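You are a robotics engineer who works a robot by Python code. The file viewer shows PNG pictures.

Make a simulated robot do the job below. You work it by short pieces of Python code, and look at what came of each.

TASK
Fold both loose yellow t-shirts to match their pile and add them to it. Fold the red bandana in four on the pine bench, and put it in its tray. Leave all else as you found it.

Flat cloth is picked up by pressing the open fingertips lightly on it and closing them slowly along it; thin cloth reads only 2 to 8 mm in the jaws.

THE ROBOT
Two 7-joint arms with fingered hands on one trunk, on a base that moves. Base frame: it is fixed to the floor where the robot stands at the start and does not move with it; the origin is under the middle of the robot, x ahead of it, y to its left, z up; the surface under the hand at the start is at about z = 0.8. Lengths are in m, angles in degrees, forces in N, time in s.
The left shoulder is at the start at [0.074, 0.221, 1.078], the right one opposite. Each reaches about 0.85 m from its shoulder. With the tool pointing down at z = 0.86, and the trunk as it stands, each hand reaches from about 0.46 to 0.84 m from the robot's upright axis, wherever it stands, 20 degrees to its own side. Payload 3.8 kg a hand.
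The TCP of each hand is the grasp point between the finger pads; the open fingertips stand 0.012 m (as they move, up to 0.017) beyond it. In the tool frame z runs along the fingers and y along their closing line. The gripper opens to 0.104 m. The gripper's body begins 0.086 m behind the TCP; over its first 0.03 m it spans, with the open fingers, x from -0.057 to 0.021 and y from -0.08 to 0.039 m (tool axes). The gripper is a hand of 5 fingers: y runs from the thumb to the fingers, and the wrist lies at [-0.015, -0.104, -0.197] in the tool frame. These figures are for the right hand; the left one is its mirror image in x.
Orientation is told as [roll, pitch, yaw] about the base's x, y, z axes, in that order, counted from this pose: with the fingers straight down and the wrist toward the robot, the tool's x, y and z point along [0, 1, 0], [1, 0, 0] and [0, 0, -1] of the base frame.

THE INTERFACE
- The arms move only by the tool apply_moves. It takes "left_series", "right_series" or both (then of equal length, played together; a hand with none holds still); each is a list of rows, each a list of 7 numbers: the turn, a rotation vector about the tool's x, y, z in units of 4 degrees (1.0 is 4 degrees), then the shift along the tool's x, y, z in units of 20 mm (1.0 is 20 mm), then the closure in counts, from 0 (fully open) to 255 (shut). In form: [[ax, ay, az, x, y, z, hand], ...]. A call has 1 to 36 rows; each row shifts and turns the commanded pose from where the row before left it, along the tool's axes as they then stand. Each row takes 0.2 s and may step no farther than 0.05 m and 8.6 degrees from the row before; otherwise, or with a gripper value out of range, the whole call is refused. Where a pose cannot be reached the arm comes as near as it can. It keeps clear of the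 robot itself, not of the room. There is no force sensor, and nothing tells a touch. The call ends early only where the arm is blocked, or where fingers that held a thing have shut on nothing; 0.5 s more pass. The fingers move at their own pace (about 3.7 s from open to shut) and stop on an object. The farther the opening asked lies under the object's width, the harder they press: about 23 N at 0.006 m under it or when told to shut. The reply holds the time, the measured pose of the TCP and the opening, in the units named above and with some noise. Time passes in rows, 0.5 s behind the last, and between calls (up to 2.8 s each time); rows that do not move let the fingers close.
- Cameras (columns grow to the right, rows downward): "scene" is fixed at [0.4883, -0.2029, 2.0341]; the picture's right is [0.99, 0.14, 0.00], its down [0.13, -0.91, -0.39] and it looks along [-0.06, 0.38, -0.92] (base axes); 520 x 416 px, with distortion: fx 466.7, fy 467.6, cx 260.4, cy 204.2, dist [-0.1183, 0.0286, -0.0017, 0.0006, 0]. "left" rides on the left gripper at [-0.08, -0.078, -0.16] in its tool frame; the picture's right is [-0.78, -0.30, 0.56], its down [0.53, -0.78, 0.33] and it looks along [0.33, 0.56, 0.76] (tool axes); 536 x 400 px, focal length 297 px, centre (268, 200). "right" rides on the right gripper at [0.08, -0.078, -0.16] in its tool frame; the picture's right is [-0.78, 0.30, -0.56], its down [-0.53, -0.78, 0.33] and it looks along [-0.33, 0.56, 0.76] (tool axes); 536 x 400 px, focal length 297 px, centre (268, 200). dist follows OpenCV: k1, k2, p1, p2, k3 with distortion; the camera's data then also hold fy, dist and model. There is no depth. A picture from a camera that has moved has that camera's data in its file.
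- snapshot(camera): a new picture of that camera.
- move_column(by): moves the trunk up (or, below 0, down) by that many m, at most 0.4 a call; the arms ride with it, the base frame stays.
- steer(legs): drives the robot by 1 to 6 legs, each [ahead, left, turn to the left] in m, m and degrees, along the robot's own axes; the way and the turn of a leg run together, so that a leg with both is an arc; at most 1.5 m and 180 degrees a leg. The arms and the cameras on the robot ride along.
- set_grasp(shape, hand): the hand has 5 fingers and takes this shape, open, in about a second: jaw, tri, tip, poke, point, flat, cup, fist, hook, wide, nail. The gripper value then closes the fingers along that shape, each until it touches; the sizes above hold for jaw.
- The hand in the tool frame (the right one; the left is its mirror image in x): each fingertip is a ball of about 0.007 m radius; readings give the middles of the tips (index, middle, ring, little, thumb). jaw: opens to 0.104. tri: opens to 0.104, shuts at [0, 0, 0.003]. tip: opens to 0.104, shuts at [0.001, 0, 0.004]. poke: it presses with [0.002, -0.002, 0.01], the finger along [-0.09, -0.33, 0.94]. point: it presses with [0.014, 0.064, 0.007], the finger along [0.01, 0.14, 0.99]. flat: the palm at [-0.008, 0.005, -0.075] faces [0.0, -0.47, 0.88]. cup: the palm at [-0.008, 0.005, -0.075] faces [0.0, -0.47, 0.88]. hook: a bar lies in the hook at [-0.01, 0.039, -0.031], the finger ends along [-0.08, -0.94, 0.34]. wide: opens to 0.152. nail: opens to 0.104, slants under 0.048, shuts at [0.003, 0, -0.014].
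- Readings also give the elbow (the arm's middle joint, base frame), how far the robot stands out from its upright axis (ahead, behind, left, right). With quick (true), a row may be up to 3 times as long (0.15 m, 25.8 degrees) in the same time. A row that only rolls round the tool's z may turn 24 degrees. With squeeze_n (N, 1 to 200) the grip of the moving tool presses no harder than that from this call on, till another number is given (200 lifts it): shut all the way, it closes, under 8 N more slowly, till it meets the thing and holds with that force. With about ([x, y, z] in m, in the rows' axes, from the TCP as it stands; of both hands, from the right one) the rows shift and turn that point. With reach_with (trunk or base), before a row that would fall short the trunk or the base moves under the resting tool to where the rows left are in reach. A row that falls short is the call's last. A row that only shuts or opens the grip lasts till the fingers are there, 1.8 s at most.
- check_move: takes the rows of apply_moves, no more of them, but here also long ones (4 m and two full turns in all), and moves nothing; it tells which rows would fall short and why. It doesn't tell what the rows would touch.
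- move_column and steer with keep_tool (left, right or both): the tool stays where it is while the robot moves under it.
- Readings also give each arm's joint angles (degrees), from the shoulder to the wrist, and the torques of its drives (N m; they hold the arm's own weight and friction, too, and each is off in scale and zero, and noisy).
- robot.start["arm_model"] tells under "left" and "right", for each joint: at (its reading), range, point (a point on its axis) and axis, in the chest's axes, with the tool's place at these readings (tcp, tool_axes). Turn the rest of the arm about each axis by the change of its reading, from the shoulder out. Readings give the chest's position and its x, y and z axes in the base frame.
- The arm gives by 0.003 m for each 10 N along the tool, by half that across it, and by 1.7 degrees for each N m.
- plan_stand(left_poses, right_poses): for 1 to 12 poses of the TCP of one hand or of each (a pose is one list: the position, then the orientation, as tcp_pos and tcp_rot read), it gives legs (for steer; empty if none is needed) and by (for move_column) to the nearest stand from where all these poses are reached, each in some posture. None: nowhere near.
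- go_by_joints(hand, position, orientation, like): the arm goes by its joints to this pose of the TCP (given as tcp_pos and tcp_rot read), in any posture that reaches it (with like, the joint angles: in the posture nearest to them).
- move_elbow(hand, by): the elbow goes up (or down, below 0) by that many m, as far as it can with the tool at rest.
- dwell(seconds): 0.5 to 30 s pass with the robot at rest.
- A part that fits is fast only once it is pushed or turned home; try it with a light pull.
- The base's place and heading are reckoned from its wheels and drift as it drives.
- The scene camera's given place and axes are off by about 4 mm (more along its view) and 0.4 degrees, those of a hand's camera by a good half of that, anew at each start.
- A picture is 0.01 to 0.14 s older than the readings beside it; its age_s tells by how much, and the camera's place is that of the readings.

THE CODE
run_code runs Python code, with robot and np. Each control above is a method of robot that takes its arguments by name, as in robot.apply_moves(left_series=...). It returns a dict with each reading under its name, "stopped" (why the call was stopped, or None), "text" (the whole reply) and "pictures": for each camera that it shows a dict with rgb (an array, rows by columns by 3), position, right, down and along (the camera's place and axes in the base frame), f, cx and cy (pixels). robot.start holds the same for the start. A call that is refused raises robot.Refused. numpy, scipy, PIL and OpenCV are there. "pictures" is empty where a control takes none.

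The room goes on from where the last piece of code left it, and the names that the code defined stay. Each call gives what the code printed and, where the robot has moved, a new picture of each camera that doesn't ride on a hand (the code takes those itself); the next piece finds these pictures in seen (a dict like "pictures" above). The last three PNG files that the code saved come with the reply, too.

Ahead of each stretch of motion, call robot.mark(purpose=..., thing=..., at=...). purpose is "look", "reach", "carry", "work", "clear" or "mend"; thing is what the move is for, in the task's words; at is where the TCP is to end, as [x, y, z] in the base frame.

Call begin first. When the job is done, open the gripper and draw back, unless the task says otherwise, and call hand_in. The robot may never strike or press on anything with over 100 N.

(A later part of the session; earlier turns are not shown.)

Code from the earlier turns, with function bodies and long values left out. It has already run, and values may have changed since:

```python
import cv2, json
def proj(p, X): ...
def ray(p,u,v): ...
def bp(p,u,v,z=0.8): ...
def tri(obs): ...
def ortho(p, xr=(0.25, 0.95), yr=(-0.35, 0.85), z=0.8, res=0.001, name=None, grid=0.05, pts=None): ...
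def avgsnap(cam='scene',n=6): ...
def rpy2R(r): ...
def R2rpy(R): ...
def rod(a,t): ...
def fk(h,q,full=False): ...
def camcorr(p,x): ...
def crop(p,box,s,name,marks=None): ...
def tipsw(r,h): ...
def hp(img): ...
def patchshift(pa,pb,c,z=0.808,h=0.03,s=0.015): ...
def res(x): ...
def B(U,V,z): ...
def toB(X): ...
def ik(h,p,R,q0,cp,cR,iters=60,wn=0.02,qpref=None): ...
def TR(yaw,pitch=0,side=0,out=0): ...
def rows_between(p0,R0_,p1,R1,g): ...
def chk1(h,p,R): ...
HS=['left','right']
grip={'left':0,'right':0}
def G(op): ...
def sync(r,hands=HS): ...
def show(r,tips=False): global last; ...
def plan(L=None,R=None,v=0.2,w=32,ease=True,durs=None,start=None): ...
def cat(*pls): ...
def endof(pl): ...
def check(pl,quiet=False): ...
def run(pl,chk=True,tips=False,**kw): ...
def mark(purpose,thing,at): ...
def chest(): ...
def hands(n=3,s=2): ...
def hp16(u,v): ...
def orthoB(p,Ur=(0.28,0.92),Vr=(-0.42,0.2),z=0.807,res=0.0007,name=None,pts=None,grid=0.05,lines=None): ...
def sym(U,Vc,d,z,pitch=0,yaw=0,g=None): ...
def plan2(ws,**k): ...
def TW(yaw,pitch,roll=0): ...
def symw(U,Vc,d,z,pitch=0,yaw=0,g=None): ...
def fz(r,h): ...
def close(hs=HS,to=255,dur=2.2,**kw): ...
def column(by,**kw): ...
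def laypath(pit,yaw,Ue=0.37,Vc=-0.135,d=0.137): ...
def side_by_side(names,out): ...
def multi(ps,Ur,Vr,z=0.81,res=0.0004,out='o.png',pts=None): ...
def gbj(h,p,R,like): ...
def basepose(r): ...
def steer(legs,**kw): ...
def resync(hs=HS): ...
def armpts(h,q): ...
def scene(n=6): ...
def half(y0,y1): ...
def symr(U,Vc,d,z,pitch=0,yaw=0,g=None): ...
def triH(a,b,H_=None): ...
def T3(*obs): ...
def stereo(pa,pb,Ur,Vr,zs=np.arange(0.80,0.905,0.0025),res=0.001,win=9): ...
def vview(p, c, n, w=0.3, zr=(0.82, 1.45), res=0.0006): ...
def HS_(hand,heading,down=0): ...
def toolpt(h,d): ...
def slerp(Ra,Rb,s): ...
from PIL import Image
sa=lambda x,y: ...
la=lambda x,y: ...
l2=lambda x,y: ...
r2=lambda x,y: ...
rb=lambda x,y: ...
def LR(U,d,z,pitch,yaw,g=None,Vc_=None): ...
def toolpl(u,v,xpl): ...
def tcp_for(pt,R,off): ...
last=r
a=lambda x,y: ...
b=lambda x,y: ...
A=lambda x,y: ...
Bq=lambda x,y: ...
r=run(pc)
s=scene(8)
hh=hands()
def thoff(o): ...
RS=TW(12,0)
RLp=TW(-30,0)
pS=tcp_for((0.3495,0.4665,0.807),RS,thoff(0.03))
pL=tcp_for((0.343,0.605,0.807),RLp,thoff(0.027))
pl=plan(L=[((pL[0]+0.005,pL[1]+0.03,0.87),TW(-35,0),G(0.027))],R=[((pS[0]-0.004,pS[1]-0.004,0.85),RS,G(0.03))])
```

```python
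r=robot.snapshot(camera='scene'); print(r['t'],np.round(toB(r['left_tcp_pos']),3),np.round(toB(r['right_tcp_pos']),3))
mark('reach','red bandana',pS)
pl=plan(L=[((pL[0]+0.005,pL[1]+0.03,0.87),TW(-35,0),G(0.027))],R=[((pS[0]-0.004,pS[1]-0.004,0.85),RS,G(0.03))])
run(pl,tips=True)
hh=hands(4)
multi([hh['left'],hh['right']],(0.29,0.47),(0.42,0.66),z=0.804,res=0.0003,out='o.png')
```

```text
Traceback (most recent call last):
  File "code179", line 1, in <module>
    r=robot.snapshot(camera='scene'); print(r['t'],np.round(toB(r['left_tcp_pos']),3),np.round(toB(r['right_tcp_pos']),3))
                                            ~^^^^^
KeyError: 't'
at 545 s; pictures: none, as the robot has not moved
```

```python
mark('reach','red bandana',pS)
pl=plan(L=[((pL[0]+0.005,pL[1]+0.03,0.87),TW(-35,0),G(0.027))],R=[((pS[0]-0.004,pS[1]-0.004,0.85),RS,G(0.03))])
run(pl,tips=True)
hh=hands(4)
multi([hh['left'],hh['right']],(0.29,0.47),(0.42,0.66),z=0.804,res=0.0003,out='o.png')
```

```text
t 546.6 stopped None chest [-0.1747, 0.4817, 1.0871] base [-0.2102, 0.4752, 10.5]
  left B [0.3675 0.6252 0.8692] err mm [-0.   1.4 -0.8] deg [0.3 0.1 0.5] gap 0.0271 q [63.4, 56.9, -49.3, 126.3, 61.3, -73.2, 24.9] tq [10.79, 2.74, 7.01, 1.82, -0.31, 0.67, 0.14]
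     tips [[-0.0062, 0.0197, 0.0042], [0.0114, 0.0211, 0.004], [0.0282, 0.0215, 0.0008], [0.0434, 0.0241, -0.011], [0.0, -0.0199, 0.0031]]
  right B [0.3691 0.4676 0.8501] err mm [0.1 0.1 0.1] deg [-0.2 -0.1 -0. ] gap 0.0308 q [86.2, 40.7, -79.2, 123.4, 44.7, -82.7, 68.6] tq [12.28, -0.6, 5.14, 2.22, -0.89, 0.2, 0.03]
     tips [[0.0061, 0.0228, 0.0037], [-0.011, 0.0233, 0.0038], [-0.0281, 0.0225, 0.0012], [-0.0431, 0.0257, -0.0117], [-0.0004, -0.0232, 0.0024]]
at 547 s; pictures: scene, hands.png, o.png
```

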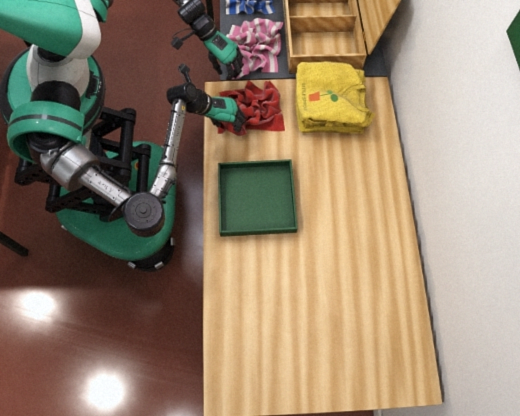

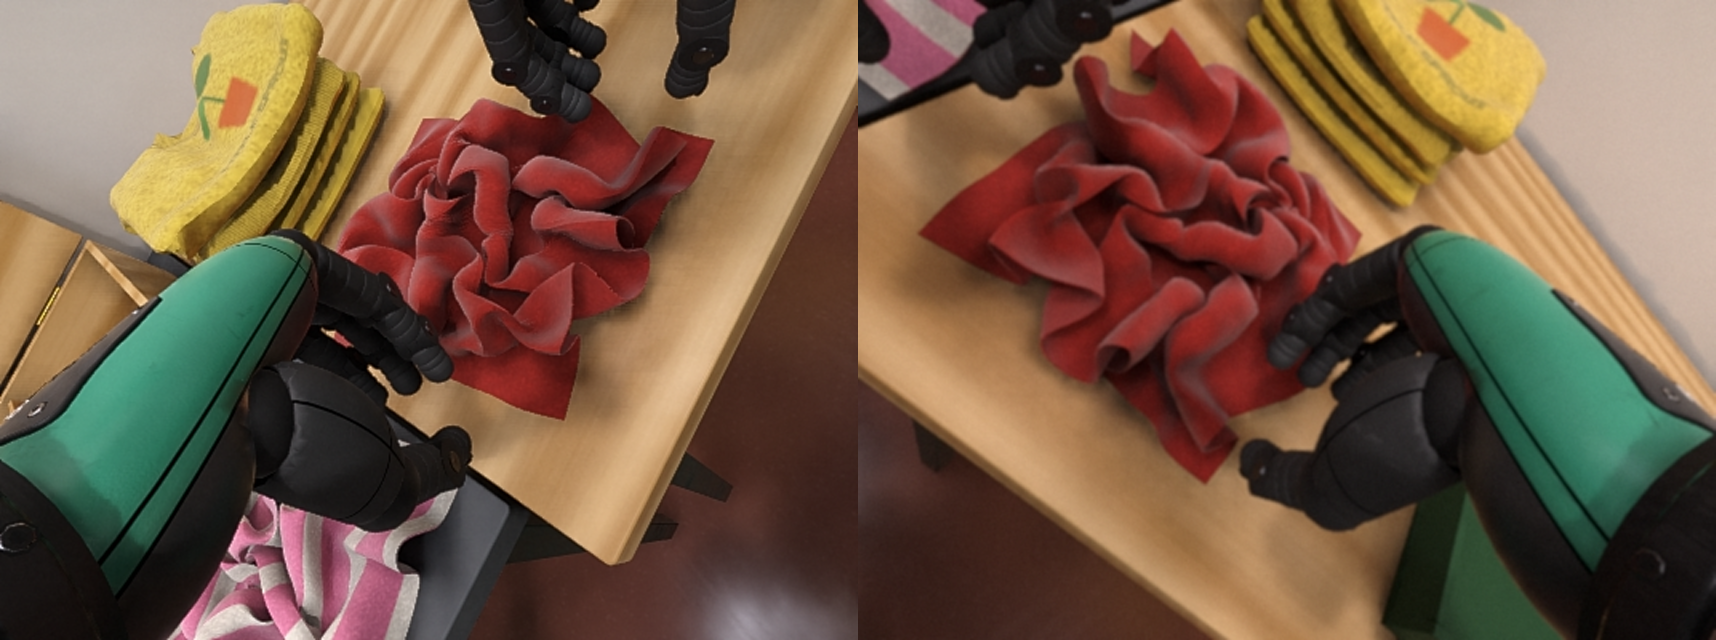

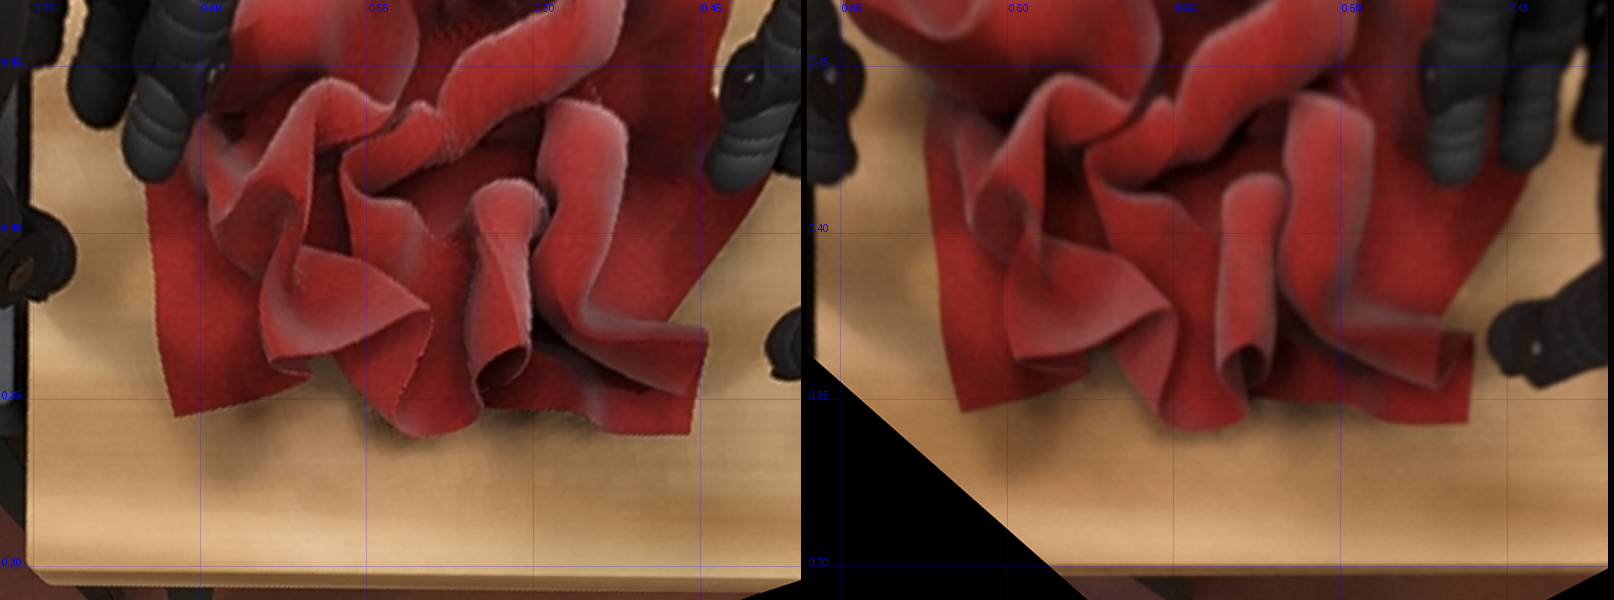

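```python
pS=tcp_for((0.3482,0.4662,0.8075),RS,thoff(0.03))
p1=plan(R=[((pS[0]-0.003,pS[1]-0.002,0.822),None,None),(pS,None,None)],v=0.06)
run(p1,tips=True)
mark('work','red bandana',tcp_for((0.342,0.4645,0.8075),RS,thoff(0.085)))
pS2=tcp_for((0.342,0.4645,0.8075),RS,thoff(0.085))
p2=plan(R=[(pS2,None,G(0.085))],durs=[2.0],ease=False)
run(p2,tips=True)
hh=hands(4)
multi([hh['left'],hh['right']],(0.29,0.47),(0.42,0.66),z=0.804,res=0.0003,out='o.png')
```

```text
t 548.1 stopped None chest [-0.1752, 0.4816, 1.0872] base [-0.2102, 0.4752, 10.5]
  left B [0.3674 0.6252 0.8697] err mm [-0.1  1.5 -0.3] deg [0.2 0.1 0.5] gap 0.0284 q [63.4, 56.9, -49.3, 126.3, 61.3, -73.2, 24.9] tq [10.35, 3.19, 6.87, 1.86, -0.32, 0.69, 0.15]
     tips [[-0.0062, 0.0197, 0.0042], [0.0105, 0.0207, 0.0034], [0.0282, 0.0215, 0.0008], [0.0434, 0.0241, -0.011], [-0.0001, -0.0208, 0.0032]]
  right B [0.3717 0.4712 0.8125] err mm [ 0. -0.  2.] deg [-0.2 -0.1 -0. ] gap 0.031 q [82.3, 39.9, -81.9, 121.2, 39.3, -79.5, 69.4] tq [10.97, -0.69, 4.05, 3.2, -0.57, 0.2, 0.05]
     tips [[0.0061, 0.0228, 0.0037], [-0.0116, 0.0222, 0.0034], [-0.0281, 0.0225, 0.0012], [-0.0431, 0.0257, -0.0117], [-0.0009, -0.0233, 0.0032]]
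t 550.5 stopped None chest [-0.1748, 0.4818, 1.0871] base [-0.2101, 0.4752, 10.5]
  left B [0.3676 0.6253 0.8695] err mm [ 0.1  1.5 -0.5] deg [0.2 0.1 0.5] gap 0.0284 q [63.4, 56.9, -49.2, 126.3, 61.3, -73.2, 24.9] tq [10.6, 3.12, 6.96, 2.12, -0.25, 0.66, 0.18]
     tips [[-0.0062, 0.0197, 0.0042], [0.0105, 0.0207, 0.0034], [0.0282, 0.0215, 0.0008], [0.0434, 0.0241, -0.011], [-0.0001, -0.0208, 0.0032]]
  right B [0.3927 0.4755 0.8119] err mm [0.3 0.3 1.4] deg [-0.2 -0.1 -0. ] gap 0.0869 q [82.6, 37.8, -81.3, 116.6, 40.0, -78.0, 67.2] tq [12.55, -0.55, 4.92, 3.31, -0.68, 0.17, 0.05]
     tips [[0.006, 0.0469, 0.0048], [-0.0118, 0.0538, 0.0036], [-0.028, 0.0471, 0.0002], [-0.0425, 0.0482, -0.0145], [-0.0003, -0.049, 0.0028]]
at 551 s; pictures: scene, hands.png, o.png
```

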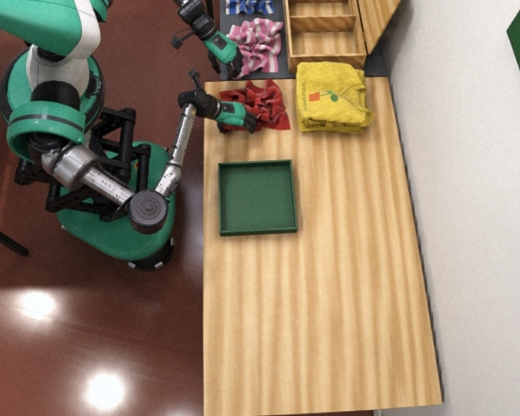

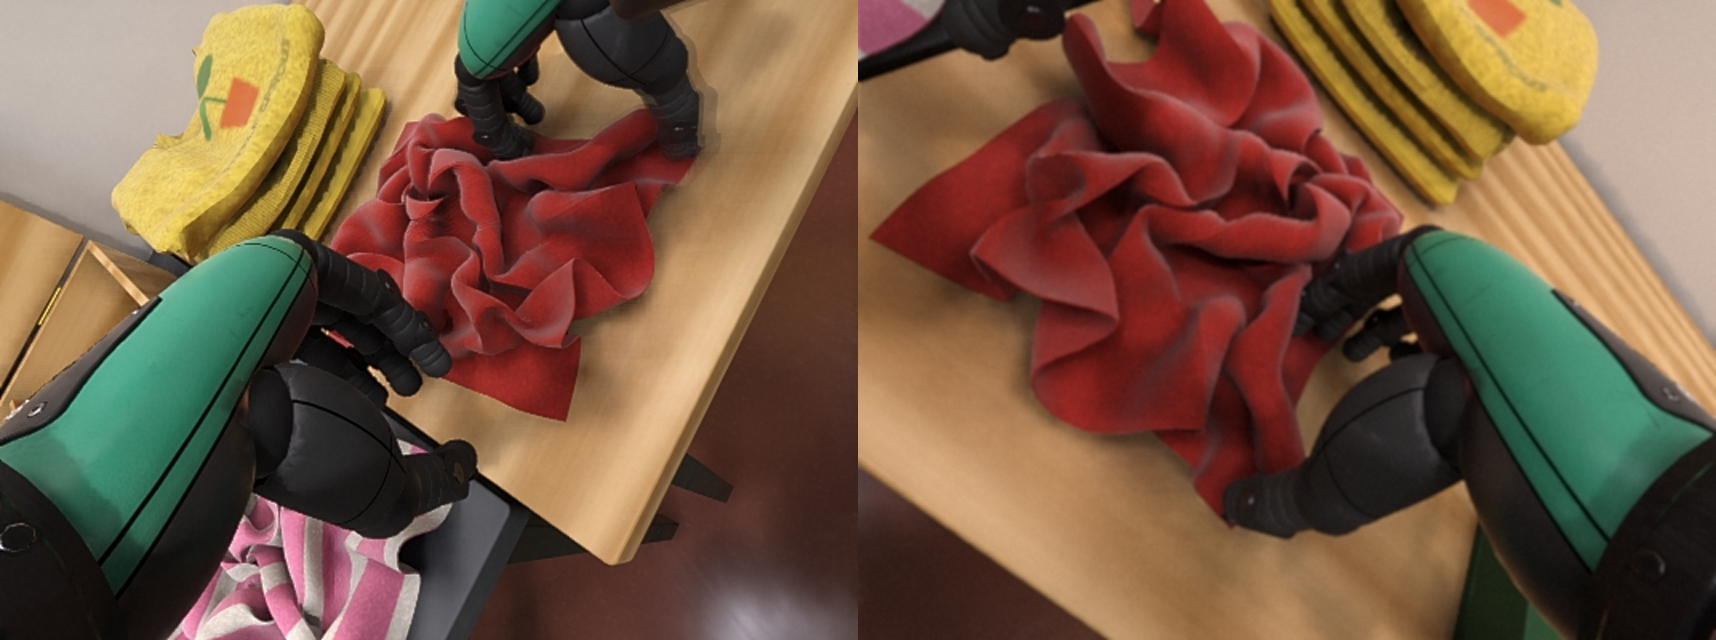

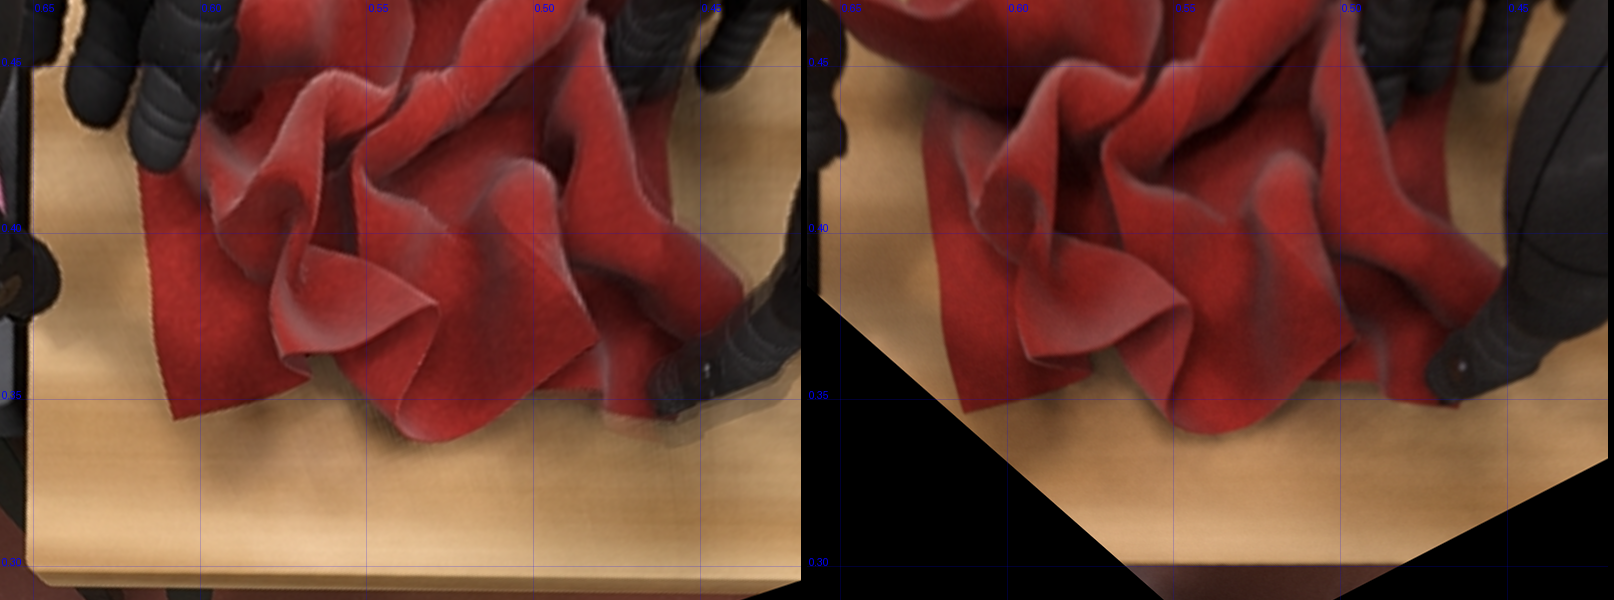

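```python
hh=hands(4); s=scene(6)
crop(hh['left'],(320,40,460,150),8,'a.png'); crop(hh['right'],(170,190,330,350),6,'b.png'); crop(s,(210,105,270,145),16,'c.png')
print(robot.check_move(right_series=[[0,0,0,0,0,0,grip['right']]])['text'])
```

```text
every row is in reach
right fingertips at the last pose, as now bent (base frame): [[0.331, 0.562, 0.806], [0.345, 0.549, 0.807], [0.349, 0.532, 0.811], [0.356, 0.519, 0.825], [0.262, 0.526, 0.806]]
at 551 s; pictures: scene, a.png, b.png, c.png
```

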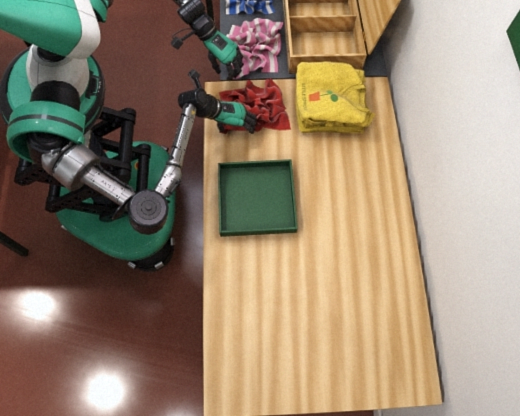

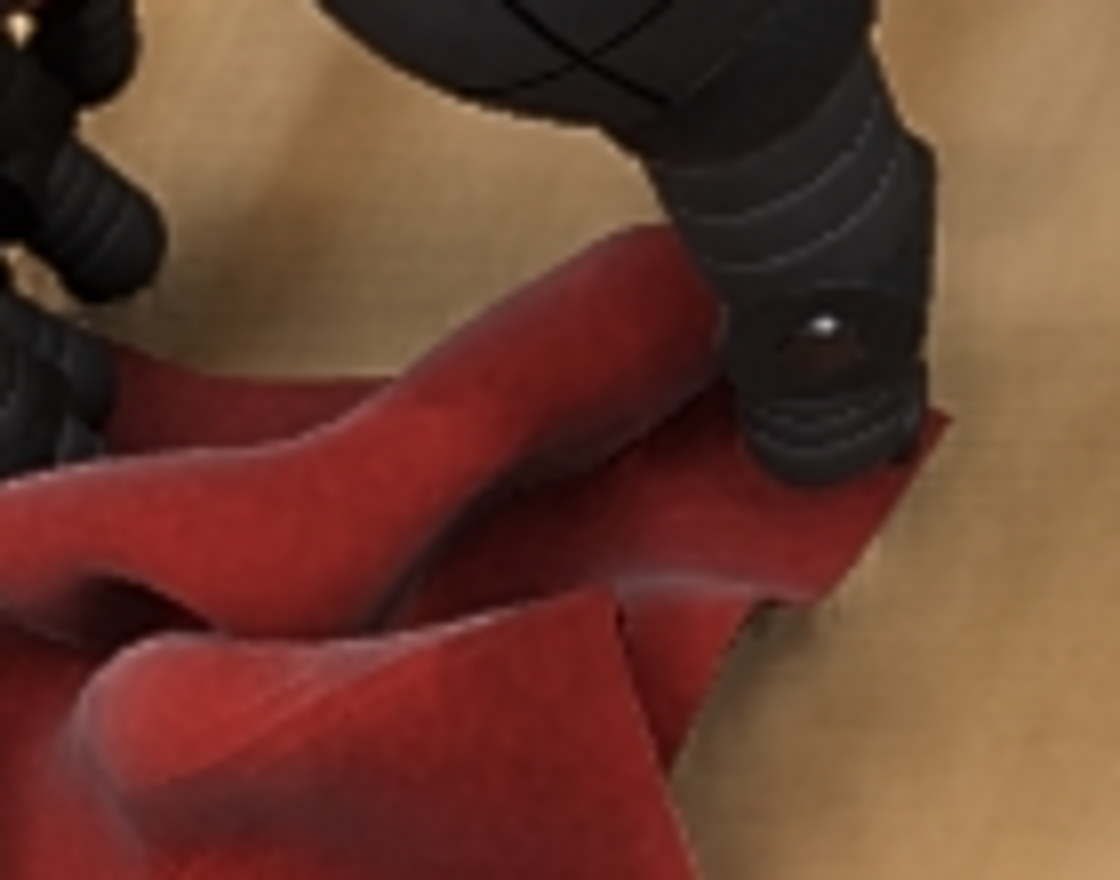

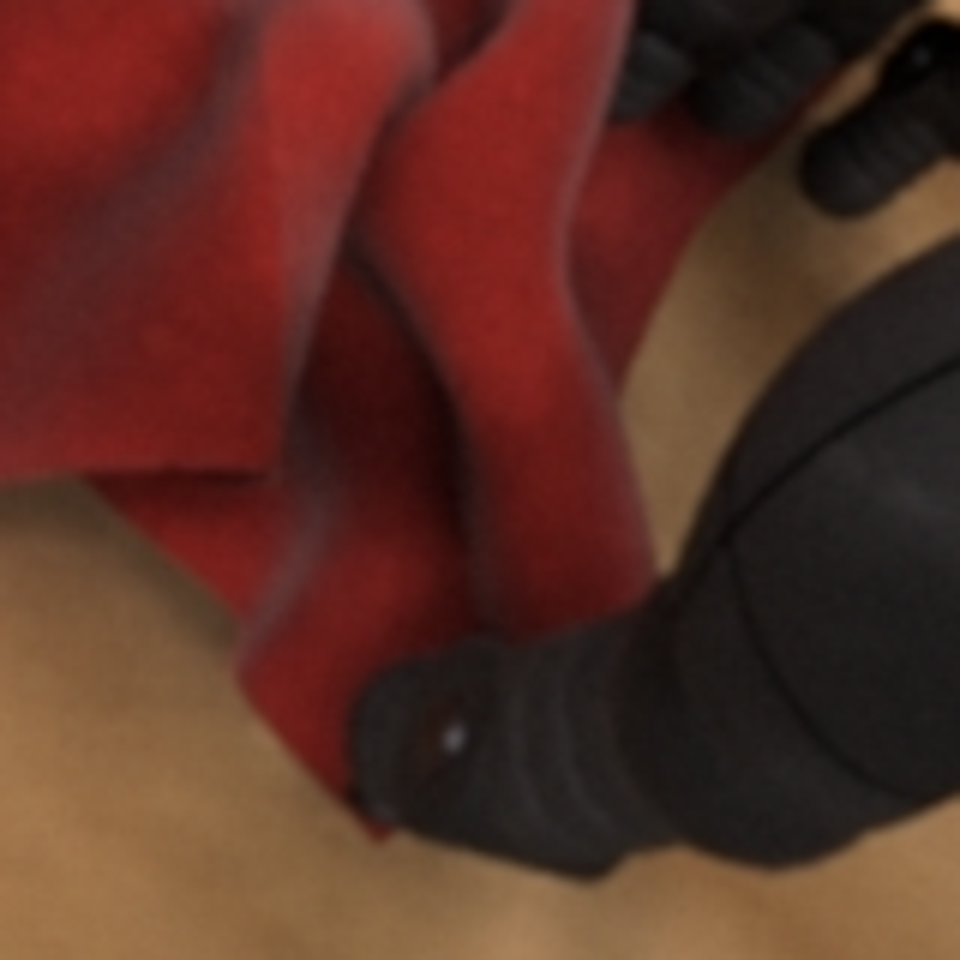

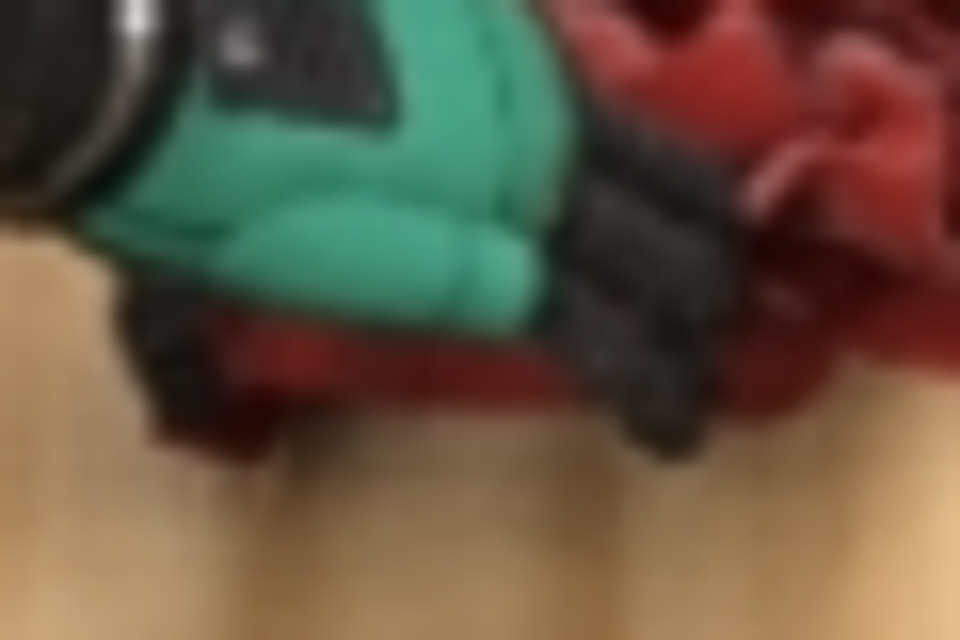

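```python
pS3=(pS2[0]-0.001,pS2[1]-0.001,0.8105)
mark('work','red bandana',pS3)
p1=plan(R=[(pS3,None,0)],durs=[1.6],ease=False)
RRp=TW(25,0)
pR=tcp_for((0.329,0.463,0.8075),RRp,thoff(0.027))
p2=plan(R=[((pS3[0],pS3[1],0.835),None,0),((pR[0],pR[1],0.85),RRp,G(0.027))],start=endof(p1),durs=[0.4,2.4])
run(cat(p1,p2),tips=True)
hh=hands(4)
multi([hh['left'],hh['right']],(0.29,0.47),(0.42,0.66),z=0.804,res=0.0003,out='o.png')
```

```text
t 557.5 stopped None chest [-0.1748, 0.4821, 1.086] base [-0.2102, 0.4752, 10.5]
  left B [0.3677 0.6253 0.8694] err mm [ 0.2  1.6 -0.6] deg [0.2 0.1 0.5] gap 0.0284 q [63.5, 56.9, -49.2, 126.3, 61.4, -73.3, 25.0] tq [10.81, 2.93, 6.89, 1.99, -0.27, 0.63, 0.16]
     tips [[-0.0062, 0.0197, 0.0042], [0.0105, 0.0207, 0.0034], [0.0282, 0.0215, 0.0008], [0.0434, 0.0241, -0.011], [-0.0001, -0.0208, 0.0032]]
  right B [0.3492 0.4725 0.85  ] err mm [-0.2  0.   0. ] deg [-0.1 -0.2 -0.1] gap 0.0466 q [85.3, 44.6, -78.2, 126.7, 48.9, -75.5, 56.8] tq [11.9, -0.06, 5.35, 2.56, -0.68, 0.47, 0.02]
     tips [[0.0057, 0.0535, 0.0039], [-0.011, 0.0198, 0.0041], [-0.0273, 0.0278, 0.001], [-0.0426, 0.0289, -0.0121], [-0.0001, -0.0225, 0.0032]]
at 558 s; pictures: scene, hands.png, o.png
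```

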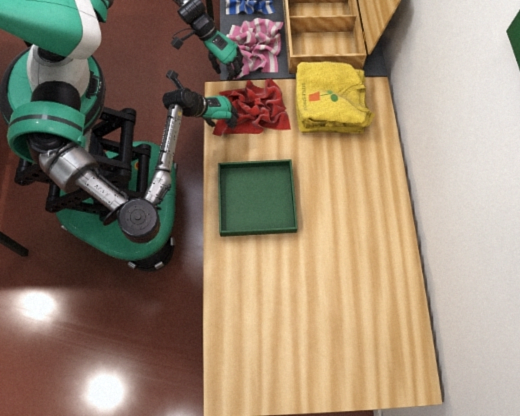

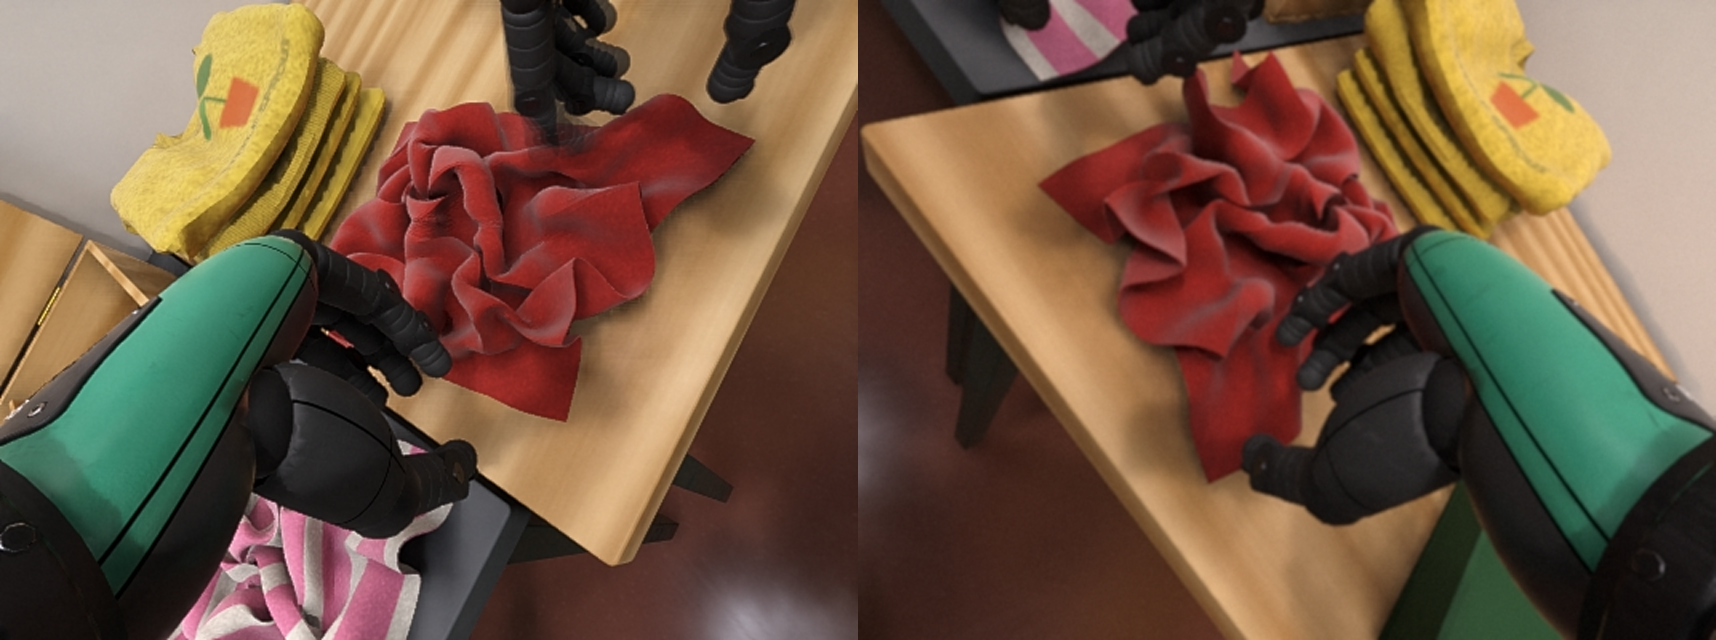

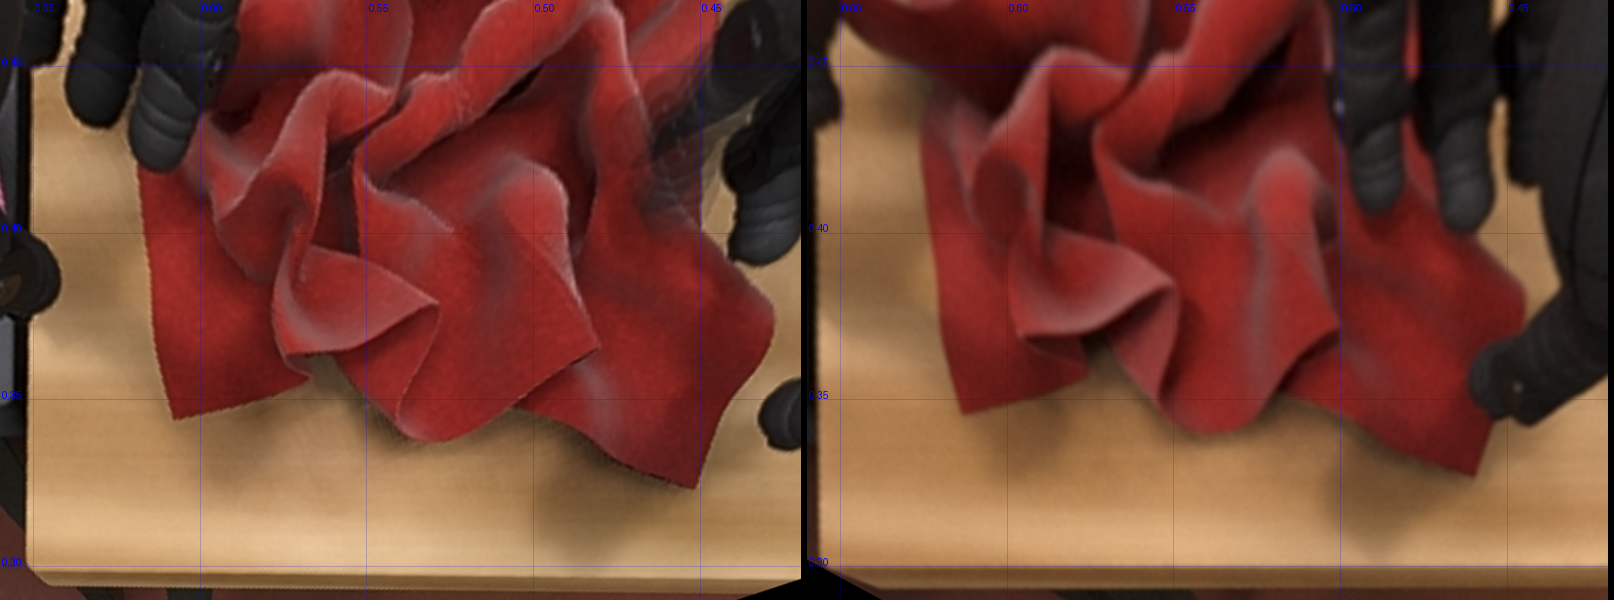

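```python
RRp=TW(33,0); RLp=TW(-28,0)
pR=tcp_for((0.3245,0.4585,0.8075),RRp,thoff(0.027)); pL=tcp_for((0.3405,0.6095,0.8075),RLp,thoff(0.027))
print(pL,pR)
print([ (k,v) for k,v in robot.check_move(right_series=[[0,0,0,0,0,0,grip['right']]]).items() if 'fingertips' in k])
mark('reach','red bandana',pR)
pl=plan(L=[((pL[0]+0.002,pL[1]+0.014,0.822),RLp,None),((pL[0],pL[1]+0.002,0.8165),None,None),(pL,None,None)],
        R=[((pR[0],pR[1],0.828),RRp,None),((pR[0],pR[1],0.818),None,None),(pR,None,None)],v=0.08,durs=[0,0.3,0.3])
run(pl,tips=True)
hh=hands(3)
multi([hh['left'],hh['right']],(0.29,0.47),(0.42,0.66),z=0.804,res=0.0003,out='o.png')
```

```text
(np.float64(0.3603663208393259), np.float64(0.5989368898373175), np.float64(0.8105)) (np.float64(0.34337008777877204), np.float64(0.4707543782878381), np.float64(0.8105))
[('right fingertips at the last pose, as now bent (base frame)', [[0.277, 0.553, 0.846], [0.279, 0.533, 0.846], [0.289, 0.52, 0.849], [0.299, 0.508, 0.862], [0.238, 0.518, 0.847]])]
t 560.3 stopped None chest [-0.1757, 0.4818, 1.0874] base [-0.2102, 0.4752, 10.5]
  left B [0.3606 0.6008 0.8128] err mm [0.2 1.9 2.3] deg [-0.1  0.2  0.4] gap 0.0286 q [58.4, 52.7, -56.0, 127.1, 45.3, -72.0, 37.3] tq [9.23, 3.0, 5.08, 2.26, -0.11, 0.18, 0.13]
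     tips [[-0.0062, 0.0197, 0.0042], [0.011, 0.0207, 0.0033], [0.0282, 0.0215, 0.0008], [0.0434, 0.0241, -0.011], [-0.0001, -0.0208, 0.0032]]
  right B [0.3429 0.4715 0.812 ] err mm [-0.4  0.7  1.5] deg [-0.1 -0.2  0.2] gap 0.0271 q [82.0, 47.0, -81.9, 125.7, 46.9, -66.5, 49.4] tq [10.84, -0.15, 4.49, 2.58, -0.4, 0.33, -0.06]
     tips [[0.0058, 0.0204, 0.0043], [-0.011, 0.0198, 0.0041], [-0.028, 0.0219, 0.0004], [-0.0428, 0.023, -0.0118], [-0.0001, -0.0225, 0.0032]]
at 560 s; pictures: scene, hands.png, o.png
```

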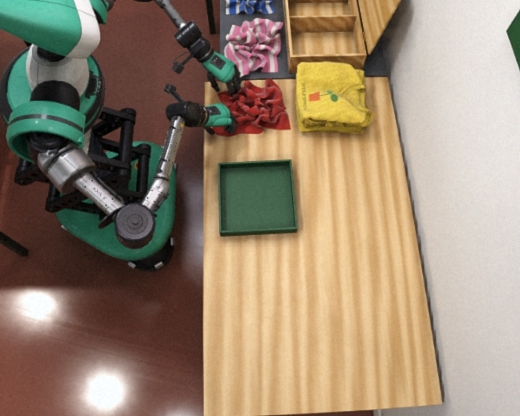

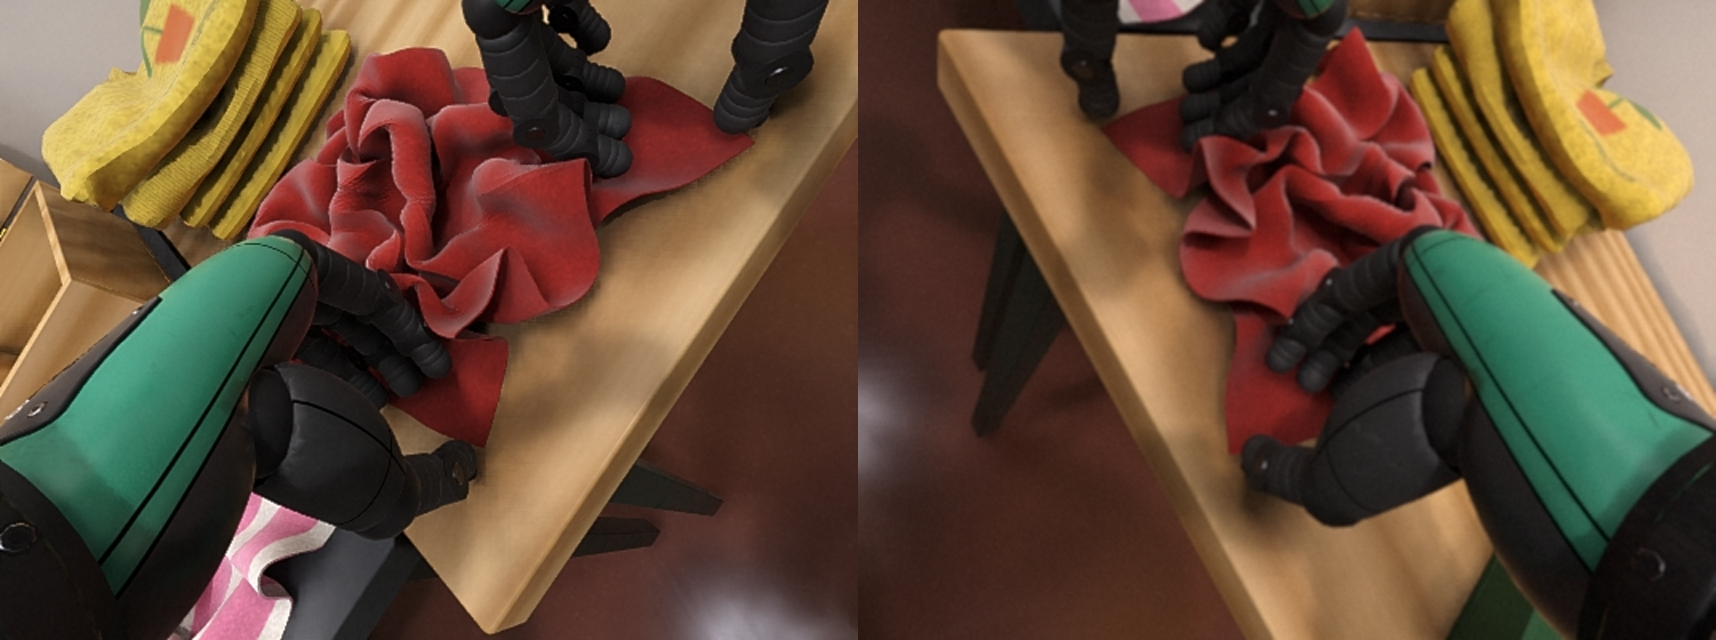

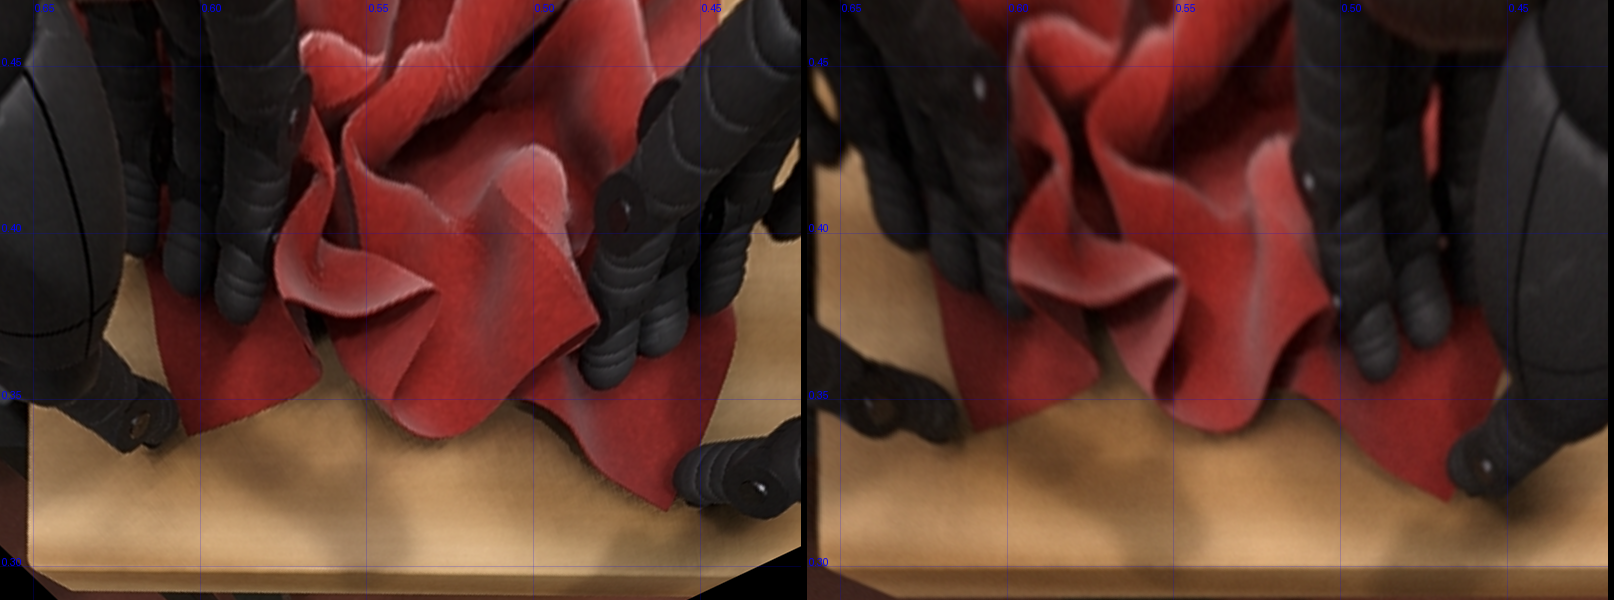

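```python
close(dur=1.8)
hh0=hands(2)
mark('carry','red bandana',(0.35,0.455,0.87))
pl=plan(L=[((0.36,0.607,0.865),None,None)],R=[((0.35,0.462,0.865),None,None)],v=0.12)
run(pl,tips=True)
hh=hands(3)
im=np.hstack([cv2.resize(hh0[h]['rgb'][170:350,(200 if h=='left' else 160):(380 if h=='left' else 340)],None,fx=4,fy=4,interpolation=cv2.INTER_CUBIC) for h in HS]); Image.fromarray(im).save('a.png')
```

```text
t 565.0 stopped None chest [-0.1756, 0.4817, 1.0872] base [-0.2101, 0.4752, 10.5]
  left B [0.3606 0.6004 0.8127] err mm [0.3 1.5 2.2] deg [-0.3  0.2  0.4] gap 0.0 q [58.3, 52.7, -55.9, 127.2, 45.1, -71.8, 37.4] tq [8.26, 2.72, 4.26, 2.03, -0.12, 0.01, 0.15]
     tips [[-0.0079, 0.0034, 0.004], [0.0113, 0.0015, 0.004], [0.0285, 0.0004, -0.0001], [0.042, 0.0026, -0.0125], [0.0013, 0.0012, 0.0029]]
  right B [0.343  0.4711 0.812 ] err mm [-0.4  0.3  1.5] deg [-0.1 -0.3  0.3] gap 0.0 q [82.0, 47.0, -81.9, 125.7, 46.9, -66.6, 49.4] tq [11.13, 0.34, 4.13, 2.97, -0.26, 0.45, 0.0]
     tips [[0.0073, 0.001, 0.0036], [-0.0103, 0.0008, 0.0038], [-0.0275, -0.0005, 0.0001], [-0.0427, 0.0, -0.0125], [-0.0011, 0.0017, 0.0017]]
t 567.3 stopped None chest [-0.1751, 0.4819, 1.0871] base [-0.2102, 0.4752, 10.5]
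  left B [0.3603 0.609  0.8655] err mm [0.3 2.  0.5] deg [-0.   0.3  0.5] gap 0.0 q [63.2, 53.5, -51.2, 129.1, 53.1, -77.8, 36.2] tq [10.86, 2.04, 6.59, 2.03, -0.4, 0.51, 0.14]
     tips [[-0.0078, 0.0048, 0.0043], [0.0115, 0.0021, 0.0041], [0.0279, 0.0034, -0.0001], [0.0417, 0.0063, -0.0123], [0.0008, -0.0024, 0.0023]]
  right B [0.3503 0.4627 0.8654] err mm [0.3 0.7 0.4] deg [-0.1 -0.2 -0.2] gap 0.0 q [86.6, 48.3, -76.6, 126.5, 56.1, -70.4, 45.7] tq [11.7, 0.02, 5.45, 1.97, -0.5, 0.65, -0.04]
     tips [[0.0069, -0.0009, 0.0029], [-0.0134, 0.0053, 0.0045], [-0.0278, 0.0035, -0.0003], [-0.0446, 0.0049, -0.013], [-0.0048, -0.0028, 0.0011]]
at 567 s; pictures: scene, hands.png, a.png
```

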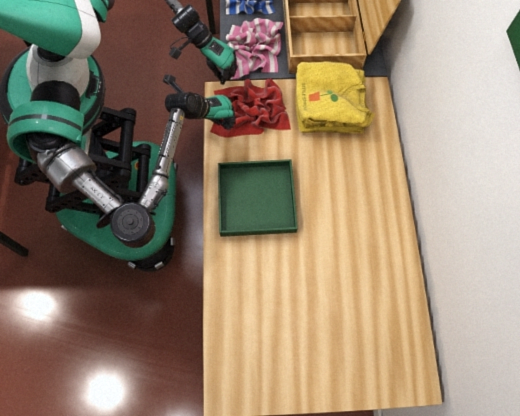

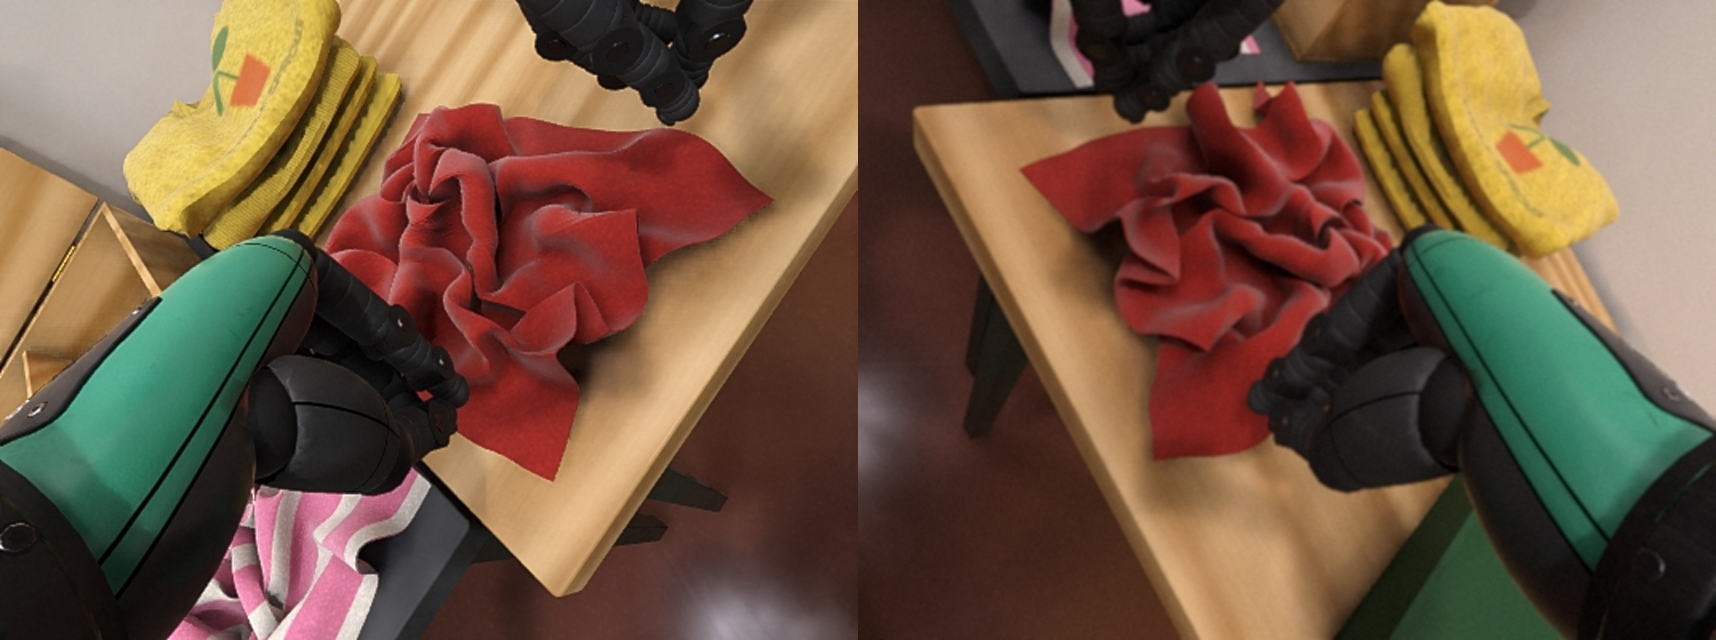

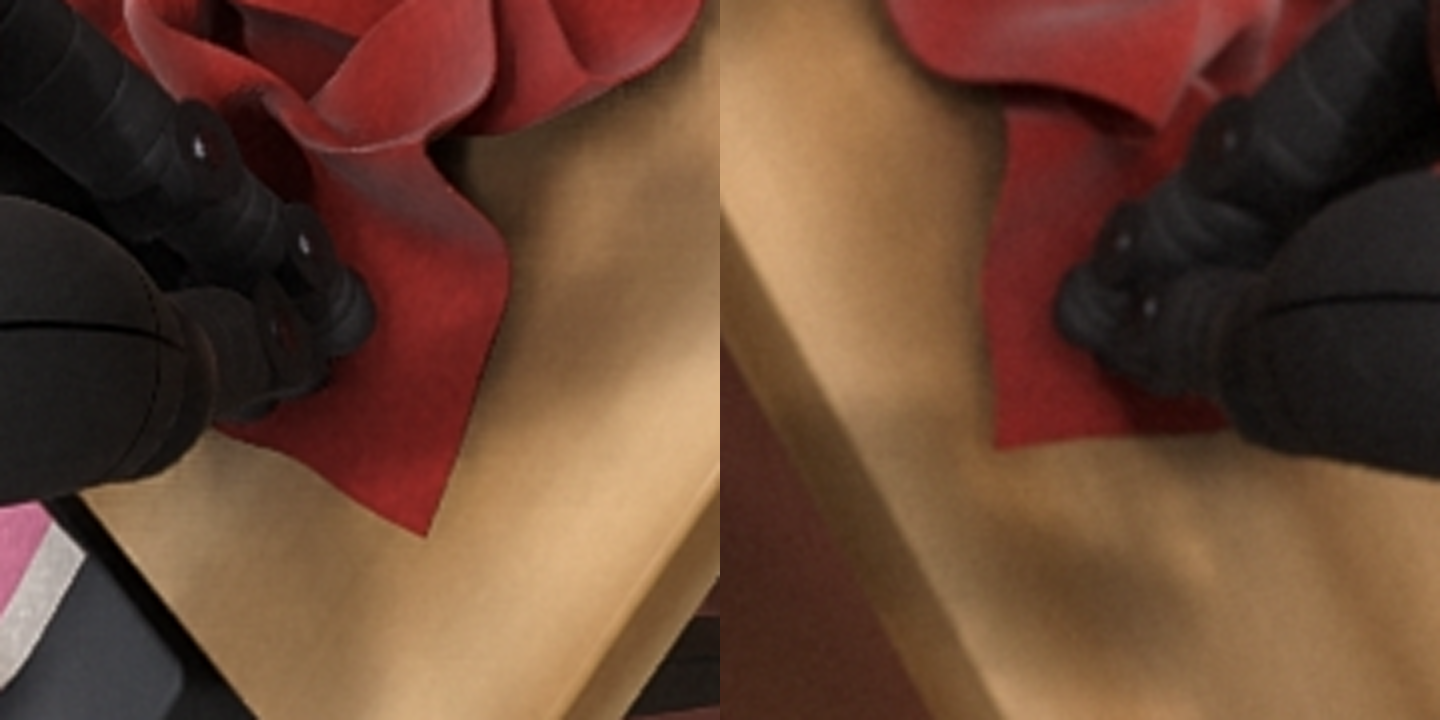

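```python
hh=hands(3)
multi([hh['left'],hh['right']],(0.28,0.46),(0.42,0.66),z=0.804,res=0.0003,out='o.png')
print('NL',np.round(toB(bp(hh['left'],554/1.6-.5,481/1.6-.5,0.804)),4),'NR',np.round(toB(bp(hh['right'],(1154-858)/1.6-.5,460/1.6-.5,0.804)),4))
print(T3((hh['left'],554/1.6,481/1.6),(hh['right'],(1020-858)/1.6,170/1.6)),T3((hh['left'],774/1.6,201/1.6),(hh['right'],(1154-858)/1.6,460/1.6)))
```

```text
NL [0.3278 0.6139 0.804 ] NR [0.3193 0.4676 0.804 ]
(array([0.324, 0.612, 0.817]), [(np.float64(-0.3), np.float64(-0.3)), (np.float64(-0.4), np.float64(0.1))]) (array([0.311, 0.47 , 0.823]), [(np.float64(-1.7), np.float64(-1.1)), (np.float64(-1.7), np.float64(0.7))])
at 567 s; pictures: hands.png, o.png
```

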